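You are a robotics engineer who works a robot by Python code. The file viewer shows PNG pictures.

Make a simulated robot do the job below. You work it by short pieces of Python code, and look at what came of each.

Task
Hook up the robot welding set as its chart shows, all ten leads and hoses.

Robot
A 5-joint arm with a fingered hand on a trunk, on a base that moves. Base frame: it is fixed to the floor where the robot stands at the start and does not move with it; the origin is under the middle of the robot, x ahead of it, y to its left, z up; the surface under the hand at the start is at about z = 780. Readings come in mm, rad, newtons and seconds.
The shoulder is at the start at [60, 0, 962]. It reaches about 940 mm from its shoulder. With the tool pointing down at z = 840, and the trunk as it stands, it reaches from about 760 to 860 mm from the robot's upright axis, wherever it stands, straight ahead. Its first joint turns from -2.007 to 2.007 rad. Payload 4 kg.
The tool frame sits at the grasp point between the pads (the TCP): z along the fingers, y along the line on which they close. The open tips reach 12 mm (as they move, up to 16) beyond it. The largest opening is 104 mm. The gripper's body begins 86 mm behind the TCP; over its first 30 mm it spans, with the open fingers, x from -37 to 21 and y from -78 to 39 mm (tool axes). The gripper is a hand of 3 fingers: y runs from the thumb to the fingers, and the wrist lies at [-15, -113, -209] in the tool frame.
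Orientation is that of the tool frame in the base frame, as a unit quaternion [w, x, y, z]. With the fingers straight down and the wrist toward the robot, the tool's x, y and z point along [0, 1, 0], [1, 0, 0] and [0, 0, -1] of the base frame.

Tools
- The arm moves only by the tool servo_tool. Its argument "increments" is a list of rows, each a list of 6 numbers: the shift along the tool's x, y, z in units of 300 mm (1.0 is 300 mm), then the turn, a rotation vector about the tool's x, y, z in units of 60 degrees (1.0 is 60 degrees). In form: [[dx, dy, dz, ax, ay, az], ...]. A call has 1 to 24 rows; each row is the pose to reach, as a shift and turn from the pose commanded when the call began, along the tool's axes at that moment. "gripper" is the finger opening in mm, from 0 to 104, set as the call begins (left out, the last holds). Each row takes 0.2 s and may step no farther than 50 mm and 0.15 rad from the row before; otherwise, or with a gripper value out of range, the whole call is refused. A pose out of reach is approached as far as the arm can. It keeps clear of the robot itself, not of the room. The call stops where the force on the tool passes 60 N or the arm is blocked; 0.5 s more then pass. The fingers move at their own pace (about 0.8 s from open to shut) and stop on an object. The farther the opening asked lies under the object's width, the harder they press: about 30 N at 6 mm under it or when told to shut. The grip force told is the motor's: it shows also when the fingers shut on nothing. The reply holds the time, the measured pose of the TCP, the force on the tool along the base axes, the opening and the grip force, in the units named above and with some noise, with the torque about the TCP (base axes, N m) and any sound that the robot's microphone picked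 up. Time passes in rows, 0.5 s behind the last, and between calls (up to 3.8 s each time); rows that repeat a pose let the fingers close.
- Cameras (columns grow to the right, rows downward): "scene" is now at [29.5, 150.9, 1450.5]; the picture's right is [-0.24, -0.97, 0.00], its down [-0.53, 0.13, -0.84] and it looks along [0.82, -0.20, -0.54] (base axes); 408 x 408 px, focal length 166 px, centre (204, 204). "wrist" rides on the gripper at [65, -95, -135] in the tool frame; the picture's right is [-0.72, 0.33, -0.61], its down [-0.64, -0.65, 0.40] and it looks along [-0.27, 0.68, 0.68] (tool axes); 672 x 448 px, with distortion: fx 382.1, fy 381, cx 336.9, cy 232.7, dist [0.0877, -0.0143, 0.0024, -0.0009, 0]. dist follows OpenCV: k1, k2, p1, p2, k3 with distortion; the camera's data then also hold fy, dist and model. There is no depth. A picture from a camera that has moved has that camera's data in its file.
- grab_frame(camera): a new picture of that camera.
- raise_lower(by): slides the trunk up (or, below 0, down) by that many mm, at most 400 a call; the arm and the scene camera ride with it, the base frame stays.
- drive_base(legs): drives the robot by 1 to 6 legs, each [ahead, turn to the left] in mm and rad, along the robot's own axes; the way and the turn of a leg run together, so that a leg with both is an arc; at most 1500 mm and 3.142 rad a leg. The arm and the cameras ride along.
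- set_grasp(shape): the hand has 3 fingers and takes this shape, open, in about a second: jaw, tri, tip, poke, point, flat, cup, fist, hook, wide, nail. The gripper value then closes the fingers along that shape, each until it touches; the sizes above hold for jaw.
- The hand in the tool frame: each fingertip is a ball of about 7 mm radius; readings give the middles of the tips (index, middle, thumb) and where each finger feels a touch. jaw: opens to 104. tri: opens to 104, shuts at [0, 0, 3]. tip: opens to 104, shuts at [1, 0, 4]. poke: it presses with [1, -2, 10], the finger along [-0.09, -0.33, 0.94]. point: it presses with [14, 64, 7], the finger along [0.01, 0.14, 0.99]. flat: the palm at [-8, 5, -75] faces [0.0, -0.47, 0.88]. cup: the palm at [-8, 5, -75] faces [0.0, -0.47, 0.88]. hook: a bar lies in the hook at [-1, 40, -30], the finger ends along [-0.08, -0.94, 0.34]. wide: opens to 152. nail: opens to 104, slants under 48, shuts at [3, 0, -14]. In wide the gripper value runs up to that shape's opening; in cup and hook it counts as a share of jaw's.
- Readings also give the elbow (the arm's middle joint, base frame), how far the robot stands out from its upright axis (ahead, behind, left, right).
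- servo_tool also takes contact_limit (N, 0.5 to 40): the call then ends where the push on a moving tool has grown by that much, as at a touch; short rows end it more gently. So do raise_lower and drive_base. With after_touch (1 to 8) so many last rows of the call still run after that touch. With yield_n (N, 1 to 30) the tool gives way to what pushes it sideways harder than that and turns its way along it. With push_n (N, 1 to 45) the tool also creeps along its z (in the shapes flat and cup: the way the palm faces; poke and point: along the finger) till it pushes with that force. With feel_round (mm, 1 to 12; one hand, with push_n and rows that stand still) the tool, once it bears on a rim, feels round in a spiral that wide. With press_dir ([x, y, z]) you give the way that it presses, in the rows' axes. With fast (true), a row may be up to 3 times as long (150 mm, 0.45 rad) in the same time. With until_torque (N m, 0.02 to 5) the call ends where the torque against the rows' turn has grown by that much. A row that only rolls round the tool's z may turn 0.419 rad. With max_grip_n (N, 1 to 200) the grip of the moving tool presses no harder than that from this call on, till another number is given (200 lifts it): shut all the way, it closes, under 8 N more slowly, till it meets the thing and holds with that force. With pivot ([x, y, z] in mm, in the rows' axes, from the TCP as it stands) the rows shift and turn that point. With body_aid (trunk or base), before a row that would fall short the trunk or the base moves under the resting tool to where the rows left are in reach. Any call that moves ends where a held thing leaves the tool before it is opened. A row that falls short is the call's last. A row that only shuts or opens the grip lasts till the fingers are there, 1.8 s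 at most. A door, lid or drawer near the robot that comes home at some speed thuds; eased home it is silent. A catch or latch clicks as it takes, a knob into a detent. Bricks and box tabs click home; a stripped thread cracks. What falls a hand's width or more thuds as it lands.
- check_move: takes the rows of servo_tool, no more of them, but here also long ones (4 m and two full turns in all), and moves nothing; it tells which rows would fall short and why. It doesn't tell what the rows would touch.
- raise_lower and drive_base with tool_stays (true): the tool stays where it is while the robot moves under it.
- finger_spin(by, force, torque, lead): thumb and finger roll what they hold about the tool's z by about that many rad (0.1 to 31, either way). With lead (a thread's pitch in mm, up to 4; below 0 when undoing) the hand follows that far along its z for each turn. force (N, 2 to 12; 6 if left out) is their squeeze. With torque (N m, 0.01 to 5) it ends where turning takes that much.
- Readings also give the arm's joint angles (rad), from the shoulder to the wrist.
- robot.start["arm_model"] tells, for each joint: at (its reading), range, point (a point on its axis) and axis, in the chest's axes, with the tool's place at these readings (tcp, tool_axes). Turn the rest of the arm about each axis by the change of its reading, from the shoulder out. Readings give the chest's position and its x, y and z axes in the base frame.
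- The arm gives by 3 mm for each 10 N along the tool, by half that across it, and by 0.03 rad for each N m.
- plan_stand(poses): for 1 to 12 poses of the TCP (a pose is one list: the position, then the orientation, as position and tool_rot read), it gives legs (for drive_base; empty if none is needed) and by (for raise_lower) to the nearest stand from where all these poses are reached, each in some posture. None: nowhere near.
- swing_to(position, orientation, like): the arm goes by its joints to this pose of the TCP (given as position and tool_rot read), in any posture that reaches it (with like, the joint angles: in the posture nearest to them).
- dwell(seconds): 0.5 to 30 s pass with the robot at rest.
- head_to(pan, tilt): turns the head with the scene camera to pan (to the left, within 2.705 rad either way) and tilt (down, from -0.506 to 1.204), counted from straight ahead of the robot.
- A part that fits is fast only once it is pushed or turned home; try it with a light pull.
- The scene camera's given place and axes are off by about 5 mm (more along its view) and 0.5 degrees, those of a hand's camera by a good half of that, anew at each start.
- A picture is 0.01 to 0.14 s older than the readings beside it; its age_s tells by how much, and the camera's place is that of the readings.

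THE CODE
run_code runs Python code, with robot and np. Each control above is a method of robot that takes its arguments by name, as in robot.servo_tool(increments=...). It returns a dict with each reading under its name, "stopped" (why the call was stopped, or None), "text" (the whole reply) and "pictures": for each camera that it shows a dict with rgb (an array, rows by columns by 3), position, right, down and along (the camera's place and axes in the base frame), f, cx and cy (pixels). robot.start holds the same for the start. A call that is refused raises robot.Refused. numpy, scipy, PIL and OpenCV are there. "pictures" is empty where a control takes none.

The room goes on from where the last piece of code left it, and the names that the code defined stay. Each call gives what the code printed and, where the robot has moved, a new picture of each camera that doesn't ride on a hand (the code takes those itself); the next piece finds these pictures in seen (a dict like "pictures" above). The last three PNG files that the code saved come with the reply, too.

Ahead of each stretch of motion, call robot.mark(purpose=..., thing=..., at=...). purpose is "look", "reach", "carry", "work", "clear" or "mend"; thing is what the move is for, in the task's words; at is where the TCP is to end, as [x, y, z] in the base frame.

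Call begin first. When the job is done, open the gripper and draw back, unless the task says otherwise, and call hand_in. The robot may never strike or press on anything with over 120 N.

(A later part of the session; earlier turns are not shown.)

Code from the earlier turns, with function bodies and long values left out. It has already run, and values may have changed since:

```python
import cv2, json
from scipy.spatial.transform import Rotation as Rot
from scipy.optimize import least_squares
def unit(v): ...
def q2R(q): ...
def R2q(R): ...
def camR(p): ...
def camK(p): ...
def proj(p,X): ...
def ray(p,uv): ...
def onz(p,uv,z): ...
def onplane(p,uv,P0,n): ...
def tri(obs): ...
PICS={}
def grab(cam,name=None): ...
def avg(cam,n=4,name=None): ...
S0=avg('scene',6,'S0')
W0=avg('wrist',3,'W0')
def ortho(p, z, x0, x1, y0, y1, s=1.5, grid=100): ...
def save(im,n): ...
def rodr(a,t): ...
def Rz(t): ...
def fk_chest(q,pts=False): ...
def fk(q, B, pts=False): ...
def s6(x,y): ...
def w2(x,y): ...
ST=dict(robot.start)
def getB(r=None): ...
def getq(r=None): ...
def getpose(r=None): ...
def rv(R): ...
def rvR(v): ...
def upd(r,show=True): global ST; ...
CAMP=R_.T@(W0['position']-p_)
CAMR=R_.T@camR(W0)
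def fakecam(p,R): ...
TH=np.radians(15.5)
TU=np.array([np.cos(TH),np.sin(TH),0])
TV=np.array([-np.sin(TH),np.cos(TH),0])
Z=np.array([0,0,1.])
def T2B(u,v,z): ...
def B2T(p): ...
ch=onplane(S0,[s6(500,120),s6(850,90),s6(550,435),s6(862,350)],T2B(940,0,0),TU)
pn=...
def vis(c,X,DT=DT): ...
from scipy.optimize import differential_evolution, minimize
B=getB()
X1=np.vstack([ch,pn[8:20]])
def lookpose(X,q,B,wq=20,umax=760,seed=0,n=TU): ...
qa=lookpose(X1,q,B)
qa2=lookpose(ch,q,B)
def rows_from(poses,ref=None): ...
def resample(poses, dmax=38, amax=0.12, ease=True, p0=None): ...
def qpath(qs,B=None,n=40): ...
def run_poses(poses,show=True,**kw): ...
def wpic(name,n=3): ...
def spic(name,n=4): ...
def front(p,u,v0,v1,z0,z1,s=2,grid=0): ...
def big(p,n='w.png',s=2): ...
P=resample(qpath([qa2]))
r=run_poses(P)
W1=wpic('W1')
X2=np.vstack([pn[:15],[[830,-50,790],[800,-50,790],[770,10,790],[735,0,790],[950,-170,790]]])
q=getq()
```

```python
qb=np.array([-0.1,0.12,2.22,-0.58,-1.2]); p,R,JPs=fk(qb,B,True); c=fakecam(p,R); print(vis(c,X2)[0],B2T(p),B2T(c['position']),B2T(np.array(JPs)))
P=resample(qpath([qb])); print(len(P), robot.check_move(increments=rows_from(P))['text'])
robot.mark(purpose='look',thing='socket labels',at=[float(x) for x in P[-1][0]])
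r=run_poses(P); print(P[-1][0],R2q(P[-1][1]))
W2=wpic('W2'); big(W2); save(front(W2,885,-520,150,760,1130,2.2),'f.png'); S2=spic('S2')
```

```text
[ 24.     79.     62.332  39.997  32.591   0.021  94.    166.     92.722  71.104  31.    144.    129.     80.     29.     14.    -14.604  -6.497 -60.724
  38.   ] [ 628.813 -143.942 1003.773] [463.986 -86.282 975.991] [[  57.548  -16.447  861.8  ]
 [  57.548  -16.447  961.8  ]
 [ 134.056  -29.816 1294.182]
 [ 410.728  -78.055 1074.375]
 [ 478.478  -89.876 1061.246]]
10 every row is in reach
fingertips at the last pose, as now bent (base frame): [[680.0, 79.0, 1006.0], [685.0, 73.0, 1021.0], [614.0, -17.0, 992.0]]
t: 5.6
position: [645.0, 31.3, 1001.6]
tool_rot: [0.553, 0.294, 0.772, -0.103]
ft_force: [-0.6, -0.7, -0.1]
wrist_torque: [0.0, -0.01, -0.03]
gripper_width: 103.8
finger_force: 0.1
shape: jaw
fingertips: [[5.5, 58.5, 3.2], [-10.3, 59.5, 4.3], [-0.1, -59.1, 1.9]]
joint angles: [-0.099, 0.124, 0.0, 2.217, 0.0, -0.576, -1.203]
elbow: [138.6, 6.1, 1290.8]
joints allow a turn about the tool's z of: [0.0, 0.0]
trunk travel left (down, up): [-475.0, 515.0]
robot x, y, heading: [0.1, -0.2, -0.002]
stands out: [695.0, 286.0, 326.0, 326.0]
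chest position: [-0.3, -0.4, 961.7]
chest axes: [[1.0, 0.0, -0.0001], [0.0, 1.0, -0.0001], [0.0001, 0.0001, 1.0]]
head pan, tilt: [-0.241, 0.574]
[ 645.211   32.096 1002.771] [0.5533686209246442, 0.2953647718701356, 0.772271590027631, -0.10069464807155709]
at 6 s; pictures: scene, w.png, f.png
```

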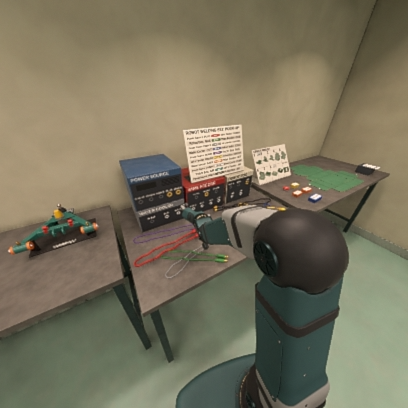

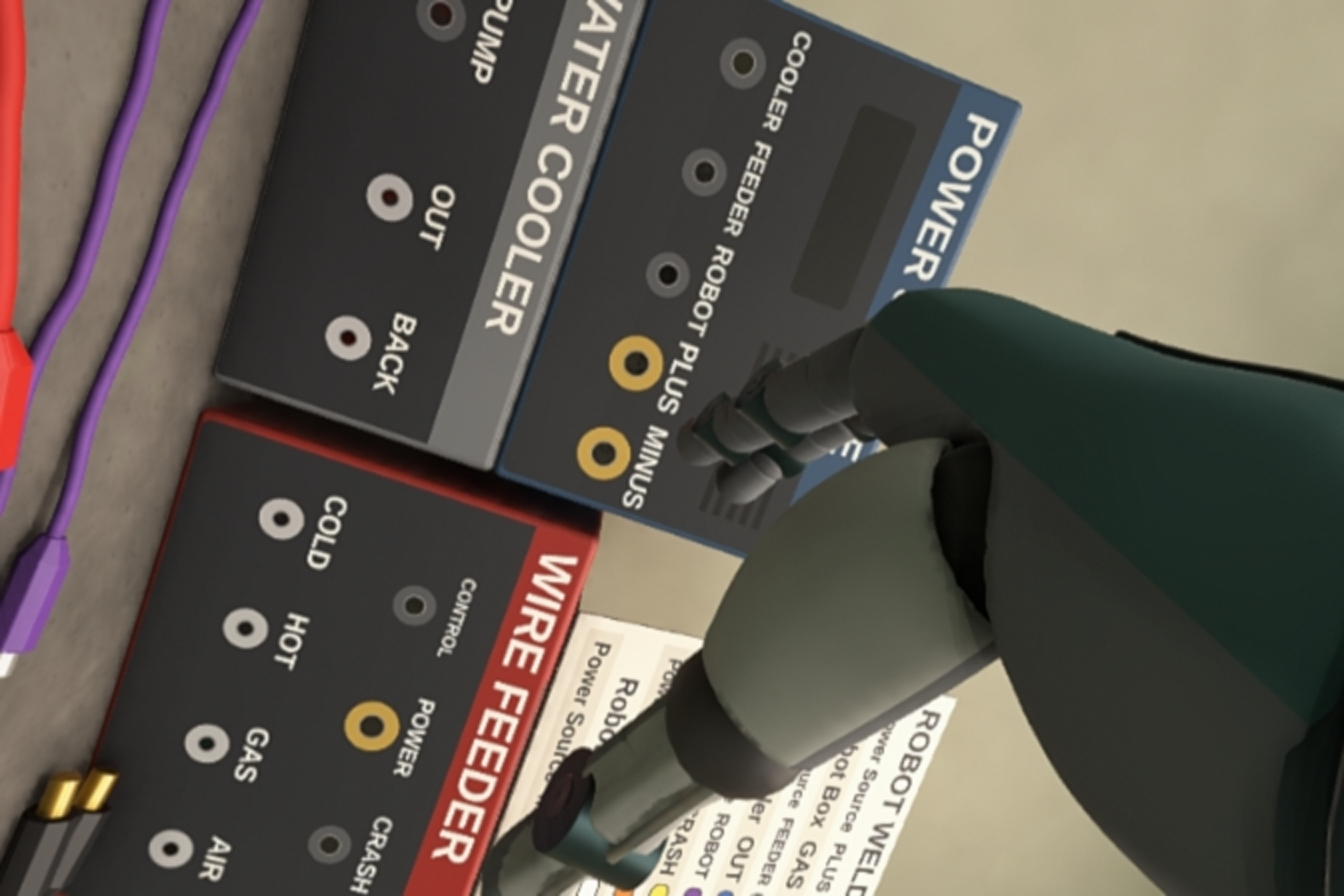

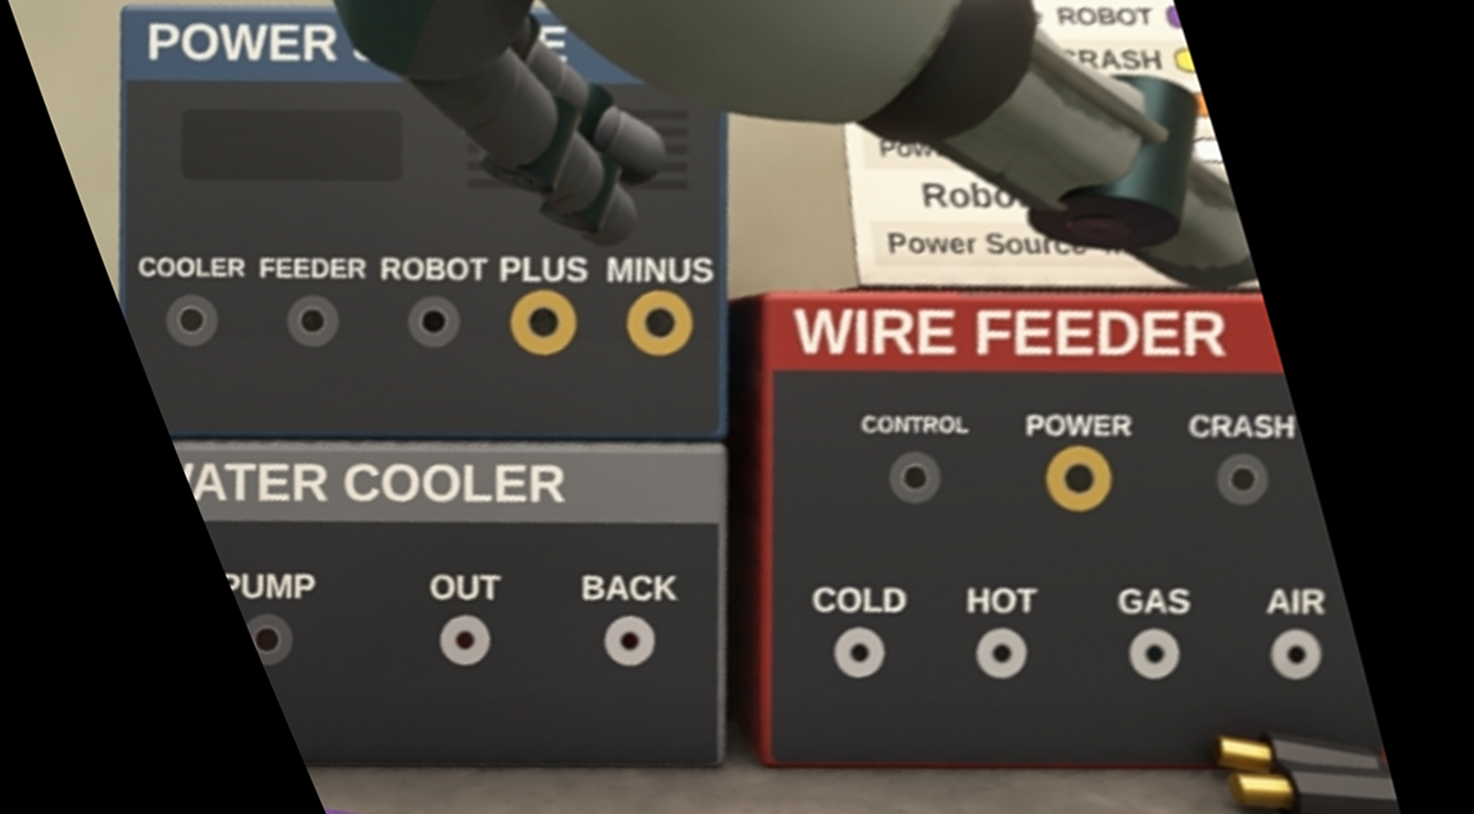

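```python
from scipy.ndimage import map_coordinates, gaussian_filter
NAMES=['PS_COOLER','PS_FEEDER','PS_ROBOT','PS_PLUS','PS_MINUS','WC_PUMP','WC_OUT','WC_BACK','WF_CONTROL','WF_POWER','WF_CRASH','WF_COLD','WF_HOT','WF_GAS','WF_AIR','RB_SENSOR','RB_BUS','RB_JIG','RB_GAS','RB_AIR']
KIND={n:('pow' if n.split('_')[1] in('PLUS','MINUS','POWER','JIG') else 'hose' if n.split('_')[1] in('OUT','BACK','COLD','HOT','GAS','AIR') else 'ctl') for n in NAMES}
RO={'pow':15,'hose':11.5,'ctl':11.5}; RI={'pow':6.8,'hose':4.3,'ctl':5.5}
def samp(p,P):
    uv=proj(p,P); g=p['rgb'].astype(float)
    return np.stack([map_coordinates(g[:,:,k],[uv[:,1],uv[:,0]],order=1,mode='nearest') for k in range(3)],-1),uv
def ringfit(p,X,kind,search=0):
    # fit ring centre in the panel plane through X; returns pixel, rms, radii
    X=np.array(X,float)
    for it in range(2):
        g=np.arange(-RO[kind]-4,RO[kind]+4.1,0.5); A,Bq=np.meshgrid(g,g); A=A.ravel(); Bq=Bq.ravel()
        m=(np.hypot(A,Bq)<RO[kind]+4)&(Bq<RO[kind]+2); A=A[m]; Bq=Bq[m]
        I,uv=samp(p,X+A[:,None]*TV+Bq[:,None]*Z); I=I.mean(1)
        ok=(uv[:,0]>1)&(uv[:,0]<p['rgb'].shape[1]-2)&(uv[:,1]>1)&(uv[:,1]<p['rgb'].shape[0]-2); A,Bq,I=A[ok],Bq[ok],I[ok]
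        def res(x):
            r=np.hypot(A-x[0],Bq-x[1]); s=abs(x[4])+0.1
            M=np.stack([np.ones_like(r),1/(1+np.exp(np.clip((r-x[2])/s,-40,40))),1/(1+np.exp(np.clip((r-x[3])/s,-40,40)))],1)
            c=np.linalg.lstsq(M,I,rcond=None)[0]; return M@c-I
        o=least_squares(res,[0,0,RO[kind],RI[kind],0.8]); X=X+o.x[0]*TV+o.x[1]*Z
    return proj(p,X)[0],np.std(o.fun)/np.std(I),o.x[2:]
OBS={}
man={'W2':dict(PS_COOLER=(743,62),PS_FEEDER=(704,172),PS_ROBOT=(668,274),PS_PLUS=(636,363),PS_MINUS=(603,453),WC_PUMP=(441,15),WC_OUT=(390,197),WC_BACK=(348,338),WF_CONTROL=(414,606),WF_POWER=(372,726),WF_CRASH=(329,845),WF_COLD=(281,519),WF_HOT=(245,628),WF_GAS=(206,744),WF_AIR=(170,849)),
'W0':dict(RB_SENSOR=(265,133),RB_BUS=(374,157),RB_JIG=(474,178),RB_GAS=(268,216),RB_AIR=(377,231),WF_AIR=(53,184),WF_CRASH=(5,77)),
'W1':dict(RB_BUS=(12,692),RB_JIG=(48,781))}
for k,d in man.items():
    for n,uv in d.items():
        X=onplane(PICS[k],w2(*uv),T2B(885,0,0),TU)[0]; uv2,e,rr=ringfit(PICS[k],X,KIND[n]); OBS[(k,n)]=uv2; print(k,n,(uv2-w2(*uv)).round(2),round(e,2),rr,B2T(onplane(PICS[k],uv2,T2B(885,0,0),TU)[0]))
for k in PICS:
    if k[0]=='W':
        p,R=getpose(PICS[k]['read']); print(k,R.T@(PICS[k]['position']-p),rv(CAMR.T@R.T@camR(PICS[k])))
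im=cv2.resize(W1['rgb'][160:270,320:430],None,fx=8,fy=8,interpolation=cv2.INTER_CUBIC)
c=fakecam(np.zeros(3),np.eye(3))
for t in ST['fingertips']:
    uv=proj(c,t)[0]; z=(np.array(t)-CAMP)@CAMR[:,2]; print(uv,z); cv2.circle(im,(int((uv[0]-320+.5)*8),int((uv[1]-160+.5)*8)),int(7*382/z*8),(255,0,0),1)
save(im,'a.png')
```

```text
W2 PS_COOLER [-0.13  0.48] 0.21 [11.537  4.769  0.21 ] [885.     63.028 984.648]
W2 PS_FEEDER [ 0.08 -0.03] 0.15 [11.537  4.782  0.241] [885.      8.03  984.332]
W2 PS_ROBOT [-0.18  0.28] 0.14 [11.514  4.745  0.265] [885.    -47.001 984.024]
W2 PS_PLUS [-0.05  0.02] 0.07 [14.7    6.474  0.326] [885.    -96.87  983.721]
W2 PS_MINUS [0.23 0.1 ] 0.07 [14.69   6.492  0.332] [ 885.    -149.712  983.448]
W2 WC_PUMP [-0.06 -0.57] 0.17 [11.566  4.821  0.197] [885.     28.903 839.479]
W2 WC_OUT [-0.22  0.18] 0.06 [11.216  4.027  0.327] [885.    -61.228 839.213]
W2 WC_BACK [-0.01 -0.17] 0.07 [11.233  3.959  0.359] [ 885.    -136.062  838.894]
W2 WF_CONTROL [ 0.02 -0.32] 0.17 [11.49   4.586  0.291] [ 885.    -265.767  913.112]
W2 WF_POWER [-0.2  -0.05] 0.07 [14.66   6.402  0.355] [ 885.    -340.265  912.721]
W2 WF_CRASH [ 0.11 -0.28] 0.14 [11.489  4.699  0.325] [ 885.    -414.704  912.321]
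W2 WF_COLD [ 0.01 -0.22] 0.07 [11.208  4.007  0.375] [ 885.    -240.494  833.57 ]
W2 WF_HOT [ 0.11 -0.01] 0.06 [11.216  4.049  0.403] [ 885.    -305.117  833.271]
W2 WF_GAS [ 0.29 -0.39] 0.07 [11.19   4.018  0.403] [ 885.    -374.6    833.024]
W2 WF_AIR [ 0.28 -0.25] 0.09 [11.118  3.908  0.463] [ 885.    -439.023  832.801]
W0 RB_SENSOR [0.29 0.57] 0.12 [11.588  4.69   0.564] [ 885.    -547.151  908.981]
W0 RB_BUS [-0.22  0.19] 0.14 [11.605  4.194  0.718] [ 885.    -617.343  908.933]
W0 RB_JIG [-0.3   0.12] 0.12 [14.857  6.253  0.848] [ 885.    -697.027  909.084]
W0 RB_GAS [ 0.38 -0.41] 0.13 [11.241  3.962  0.774] [ 885.    -566.922  829.134]
W0 RB_AIR [-0.16 -0.08] 0.14 [11.187  3.875  0.964] [ 885.    -646.913  829.014]
W0 WF_AIR [ 0.25 -0.23] 0.13 [11.254  3.809  0.638] [ 885.    -447.013  829.027]
W0 WF_CRASH [-2.26 -0.45] 0.11 [11.647  4.911  0.387] [ 885.    -422.093  908.981]
W1 RB_BUS [-0.59  0.6 ] 0.14 [11.53   4.537  0.462] [ 885.    -610.333  916.679]
W1 RB_JIG [ 0.47 -0.21] 0.11 [14.592  6.253  0.616] [ 885.    -689.064  916.704]
W0 [  65.921  -94.762 -133.937] [ 0. -0.  0.]
W1 [  64.963  -95.586 -133.599] [-0.001  0.002 -0.001]
W2 [  64.482  -94.156 -134.519] [ 0.002 -0.003  0.001]
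[353.106 221.75 ] 214.07020498095346
[371.846 239.225] 219.76833761978807
[265.339 448.629] 134.3392961987713
at 6 s; pictures: a.png
```

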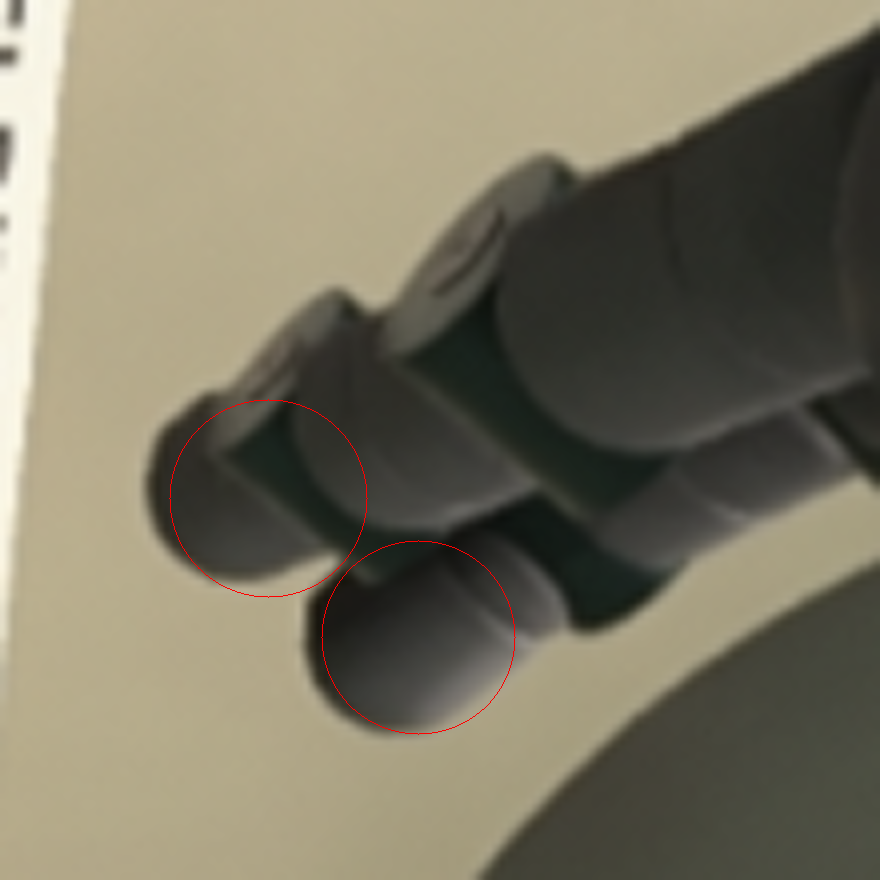

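```python
a=[grab('wrist') for i in range(3)]; print([x['position'] for x in a],[x['along'] for x in a])
CAMP=np.array([65.1,-94.8,-134.1]); 
CAMR=Rot.from_matrix([getpose(PICS[k]['read'])[1].T@camR(PICS[k]) for k in('W0','W1','W2')]).mean().as_matrix()
ROW={n:(0 if n[:2]=='PS' else 1 if n[:2]=='WC' else 2 if KIND[n]!='hose' else 3) for n in NAMES}
BOX={n:['PS','WC','WF','RB'].index(n[:2]) for n in NAMES}
CAL=np.zeros(6)
def cor(p,cal=None):
    cal=CAL if cal is None else cal
    c=dict(p); M=camR(p); c['position']=p['position']+M@cal[:3]; M2=M@rvR(cal[3:]); c['right'],c['down'],c['along']=M2.T; return c
def toolcam(cal=None): return cor(fakecam(np.zeros(3),np.eye(3)),cal)
TIPOBS=[(np.array([5.5,58.5,3.2]),np.array([320+245/8-.5,160+482/8-.5])),(np.array([-10.3,59.5,4.3]),np.array([320+402/8-.5,160+638/8-.5]))]
V0=np.array([63,8,-47,-97,-150,29,-61,-136,-266,-340,-415,-241,-305,-375,-439,-540,-610,-690,-560,-640.])
EXTRA=[]
def socks(x):
    u0,yaw=x[6:8]; n=np.array([np.cos(TH+yaw),np.sin(TH+yaw),0]); l=np.cross(Z,n); c=T2B(u0,-300,0)
    return {nm:c+l*(x[16+i]+300)+n*x[12+BOX[nm]]+Z*x[8+ROW[nm]] for i,nm in enumerate(NAMES)},n
def BA(show=True):
    global CAL,SOCK,NRM,XBA
    keys=sorted(set(k for k,n in OBS))
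    def res(x):
        S,n=socks(x); r=[]
        for j,k in enumerate(keys):
            c=cor(cor(PICS[k],x[:6]),x[36+6*j:42+6*j]); ns=[nm for kk,nm in OBS if kk==k]
            r.append(((proj(c,[S[nm] for nm in ns])-np.array([OBS[(k,nm)] for nm in ns]))/0.3).ravel())
            r.append(x[36+6*j:42+6*j]/np.array([.15,.15,.15,.0004,.0004,.0004]))
        c=toolcam(x[:6])
        for X,uv in TIPOBS: r.append((proj(c,X)[0]-uv)/1.0)
        for f in EXTRA: r.append(np.atleast_1d(f(x)))
        r.append(x[:3]/np.array([2,2,3])); r.append(x[3:6]/0.005); r.append(x[12:16]/0.3)
        return np.concatenate(r)
    x0=np.r_[CAL,885,0,984,839,912,833,np.zeros(4),V0,np.zeros(6*len(keys))]
    o=least_squares(res,x0,x_scale='jac',loss='soft_l1',f_scale=2); x=o.x; XBA=x; CAL=x[:6].copy(); SOCK,NRM=socks(x)
    sd=np.sqrt(np.diag(np.linalg.inv(o.jac.T@o.jac)))
    if show:
        print('cal',x[:3],np.degrees(x[3:6]),'sd',sd[:3],np.degrees(sd[3:6])); print('u0',x[6],sd[6],'yaw',np.degrees(TH+x[7]),'rows',x[8:12],sd[8:12],'box',x[12:16]); print('v',x[16:36],sd[16:36].max()); print('rms',np.sqrt(np.mean(o.fun**2)),np.abs(o.fun).max())
del OBS[('W0','WF_CRASH')]
BA()
```

```text
[array([470.8,  42.6, 976.2]), array([470.8,  42.6, 976.2]), array([470.8,  42.6, 976.2])] [array([0.985, 0.131, 0.11 ]), array([0.985, 0.131, 0.11 ]), array([0.985, 0.131, 0.11 ])]
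cal [ 0.579  0.634 -6.146] [ 0.156 -0.026 -0.212] sd [0.929 0.892 1.754] [0.186 0.184 0.055]
u0 883.2064379550507 1.9519489108074735 yaw 15.766662787044107 rows [983.258 837.232 912.414 832.018] [0.639 0.929 0.781 0.893] box [ 0.     0.    -0.008  0.008]
v [  65.376   10.028  -45.397  -95.658 -148.955   30.543  -60.292 -135.785 -266.453 -341.789 -417.146 -241.288 -306.632 -376.953 -442.264 -542.555 -613.009
 -693.043 -562.552 -642.779] 1.326734913914145
rms 0.391021086570557 2.0488328477216373
at 6 s; pictures: none, as the robot has not moved
```

```python
TH=np.radians(15.77); TU=np.array([np.cos(TH),np.sin(TH),0]); TV=np.array([-np.sin(TH),np.cos(TH),0]); BA(False)
print({n:B2T(SOCK[n]).round(1).tolist() for n in NAMES})
def top(p,z,u0,u1,v0,v1,s=2,grid=50):
    us=np.arange(u1,u0,-1/s); vs=np.arange(v1,v0,-1/s); V,U=np.meshgrid(vs,us)
    P=U.reshape(-1,1)*TU+V.reshape(-1,1)*TV+z*Z
    uv=proj(p,P); Xc=(P-p['position'])@camR(p); bad=(Xc[:,2]<=0)|(np.hypot(Xc[:,0],Xc[:,1])>1.8*Xc[:,2]); uv[bad]=-10
    im=cv2.remap(p['rgb'],uv[:,0].reshape(V.shape).astype(np.float32),uv[:,1].reshape(V.shape).astype(np.float32),cv2.INTER_CUBIC)
    if grid:
        for u in range(int(np.ceil(u0/grid))*grid,int(u1),grid):
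            r=int(round((u1-u)*s)); cv2.putText(im,str(u),(2,r),0,0.45,(0,255,255),1)
            for v in range(int(np.ceil(v0/grid))*grid,int(v1),grid): cv2.drawMarker(im,(int(round((v1-v)*s)),r),(0,255,255),0,5,1)
        for v in range(int(np.ceil(v0/grid))*grid,int(v1),grid): cv2.putText(im,str(v),(int((v1-v)*s)-15,14),0,0.45,(0,255,255),1)
    return im
save(top(cor(W0),788,400,920,-900,-330,2.4),'o1.png')
save(top(S0,788,400,920,-880,220,1.3),'o2.png')
a=cv2.resize(W0['rgb'][195:260,0:110],None,fx=8,fy=8,interpolation=cv2.INTER_CUBIC); b=cv2.resize(W0['rgb'][335:425,45:155],None,fx=8,fy=8,interpolation=cv2.INTER_CUBIC)
c=cv2.resize(W2['rgb'][245:400,0:60],None,fx=8,fy=8,interpolation=cv2.INTER_CUBIC)
save(np.hstack([np.vstack([a,b]),c]),'a.png')
```

```text
{'PS_COOLER': [881.8, 61.2, 983.3], 'PS_FEEDER': [881.8, 5.9, 983.3], 'PS_ROBOT': [881.8, -49.6, 983.3], 'PS_PLUS': [881.8, -99.8, 983.3], 'PS_MINUS': [881.8, -153.1, 983.3], 'WC_PUMP': [881.8, 26.4, 837.2], 'WC_OUT': [881.8, -64.5, 837.2], 'WC_BACK': [881.8, -139.9, 837.2], 'WF_CONTROL': [881.8, -270.6, 912.4], 'WF_POWER': [881.8, -345.9, 912.4], 'WF_CRASH': [881.8, -421.3, 912.4], 'WF_COLD': [881.8, -245.4, 832.0], 'WF_HOT': [881.8, -310.8, 832.0], 'WF_GAS': [881.8, -381.1, 832.0], 'WF_AIR': [881.8, -446.4, 832.0], 'RB_SENSOR': [881.8, -546.7, 912.4], 'RB_BUS': [881.8, -617.2, 912.4], 'RB_JIG': [881.8, -697.2, 912.4], 'RB_GAS': [881.8, -566.7, 832.0], 'RB_AIR': [881.8, -646.9, 832.0]}
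at 6 s; pictures: o1.png, o2.png, a.png
```

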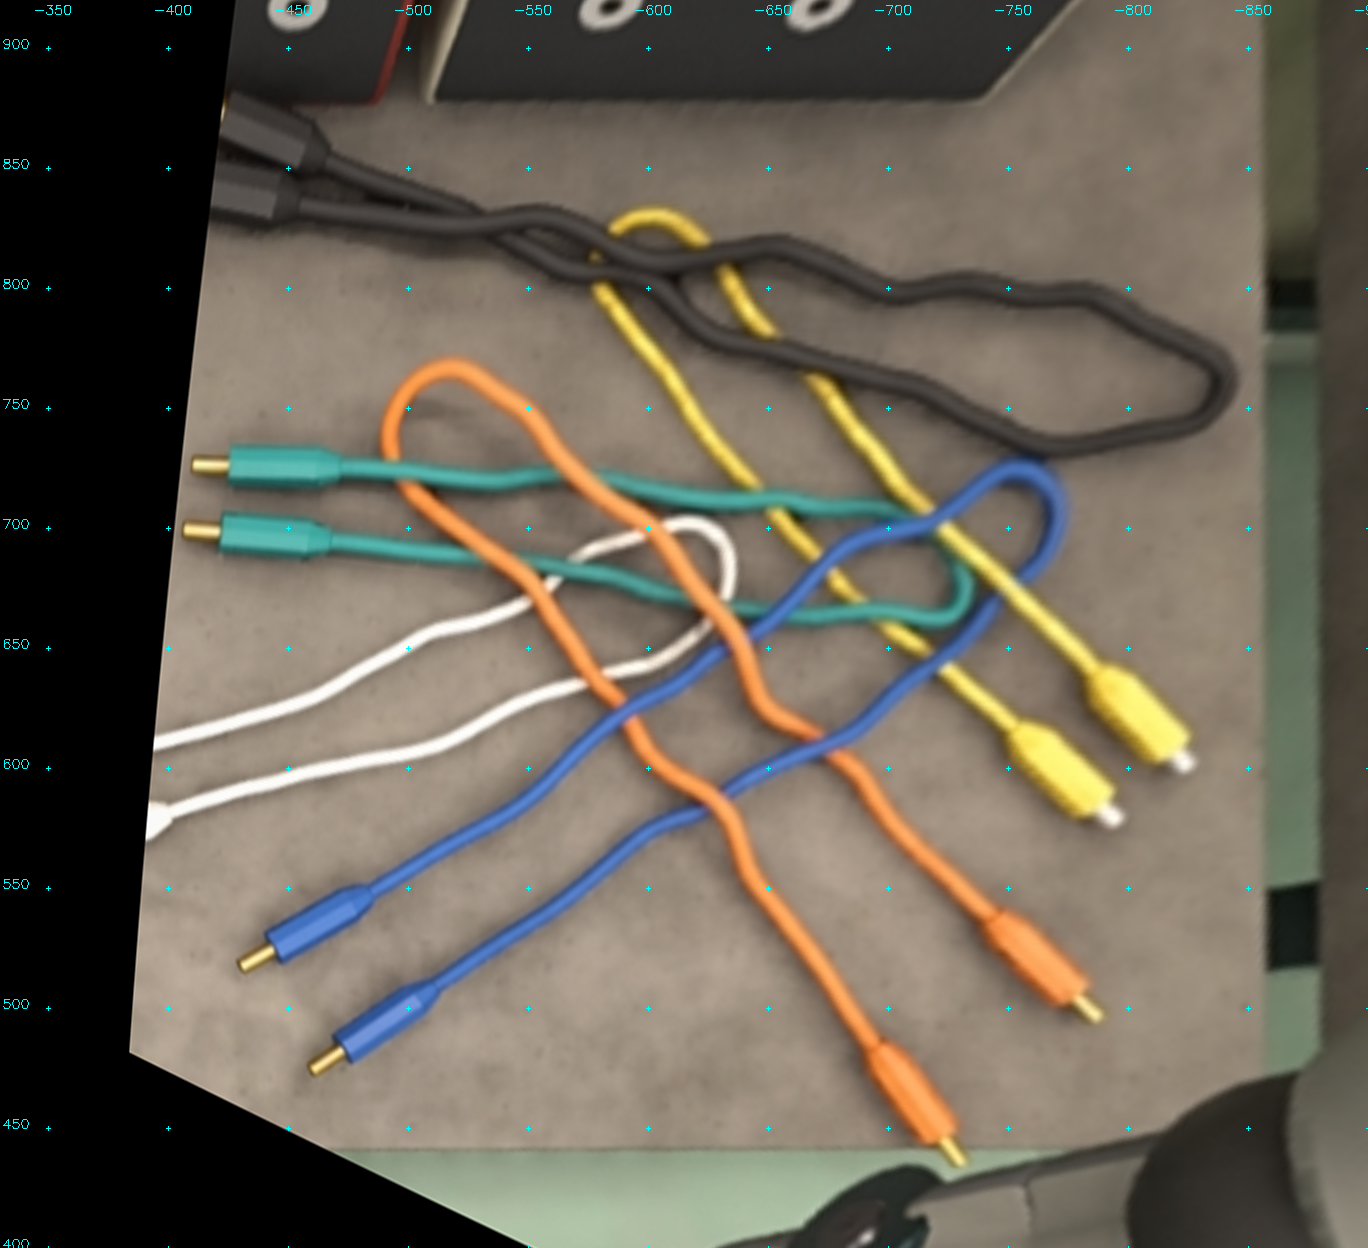

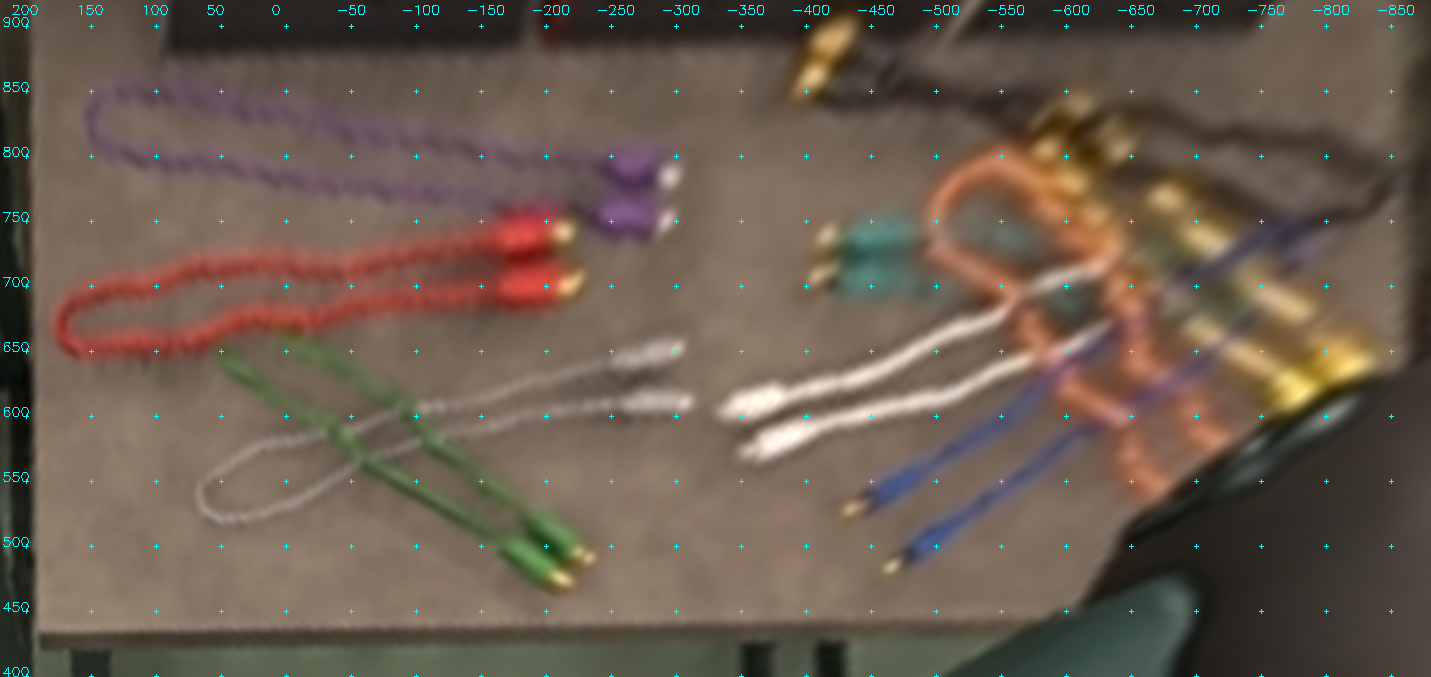

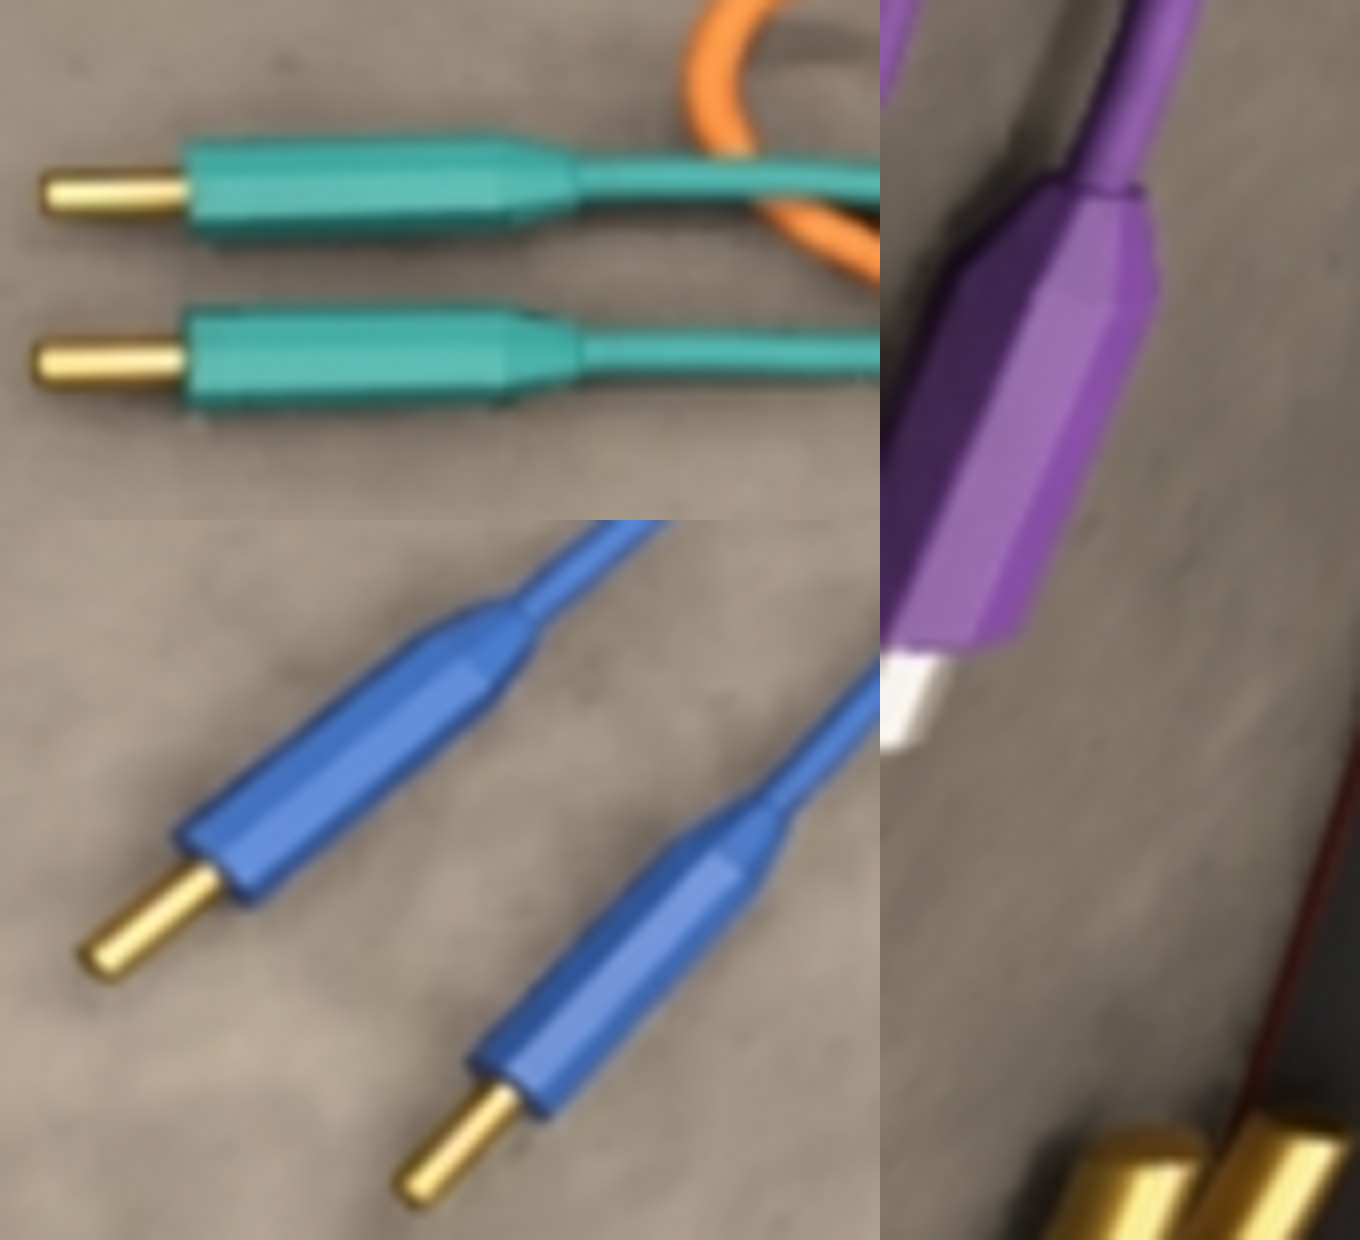

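```python
def crop(p,x0,y0,x1,y1,s,marks=None,r=3):
    im=cv2.resize(p['rgb'][y0:y1,x0:x1],None,fx=s,fy=s,interpolation=cv2.INTER_CUBIC)
    if marks is not None:
        for uv in proj(p,marks):
            if np.all(np.abs(uv)<5000): cv2.circle(im,(int((uv[0]-x0+.5)*s),int((uv[1]-y0+.5)*s)),r,(255,0,0),1)
    return im
def tp(read,X): p,R=getpose(read); return np.atleast_2d(X)@R.T+p
M=np.array([[65,-95,-135],[0,0,0],[-15,-113,-209],[-15,-71,-153]]+ST['fingertips'])
save(crop(S0,255,90,345,185,12,tp(S0['read'],M)),'a.png')
save(crop(S2,170,190,270,260,12,tp(S2['read'],M)),'b.png')
ang=np.linspace(0,2*np.pi,40)
save(crop(S2,170,300,350,408,7,np.vstack([np.c_[60+70*np.cos(ang),70*np.sin(ang),np.full(40,862)],np.c_[120*np.cos(ang),120*np.sin(ang),np.full(40,780)]])),'c.png')
print((tp(S0['read'],M)-S0['position'])@S0['along'],(tp(S2['read'],M)-S2['position'])@S2['along'])
ch3=[tri([(S0,s6(*a)),(cor(W1),w2(*b))]) for a,b in [((500,120),(679,95)),((850,90),(625,624)),((550,435),(22,27)),((862,350),(218,712))]]
for X,e in ch3: print(B2T(X),e)
print(B2T(tri([(cor(W0),w2(490,55)),(cor(W1),w2(218,712))])[0]),B2T(tri([(cor(W2),w2(582,613)),(cor(W1),w2(22,27))])[0]),B2T(tri([(cor(W2),w2(955,699)),(cor(W1),w2(679,95))])[0]))
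```

```text
[557.201 687.186 479.768 543.428 736.574 733.45  641.652] [638.735 769.708 544.75  606.483 786.501 783.733 758.974]
[1004.699 -257.96  1296.039] [array([ 0.1, -0.1]), array([-0.3, -0.4])]
[ 996.262 -677.796 1294.858] [array([0.6, 0.1]), array([ 0.3, -2.4])]
[ 926.123 -258.52   999.888] [array([0.1, 0.7]), array([6.4, 0.8])]
[ 870.712 -626.63  1034.679] [array([0.2, 1.6]), array([10.4, -3.3])]
[ 913.475 -679.018 1000.359] [ 909.618 -256.156 1004.01 ] [ 991.579 -257.214 1294.356]
at 6 s; pictures: a.png, b.png, c.png
```

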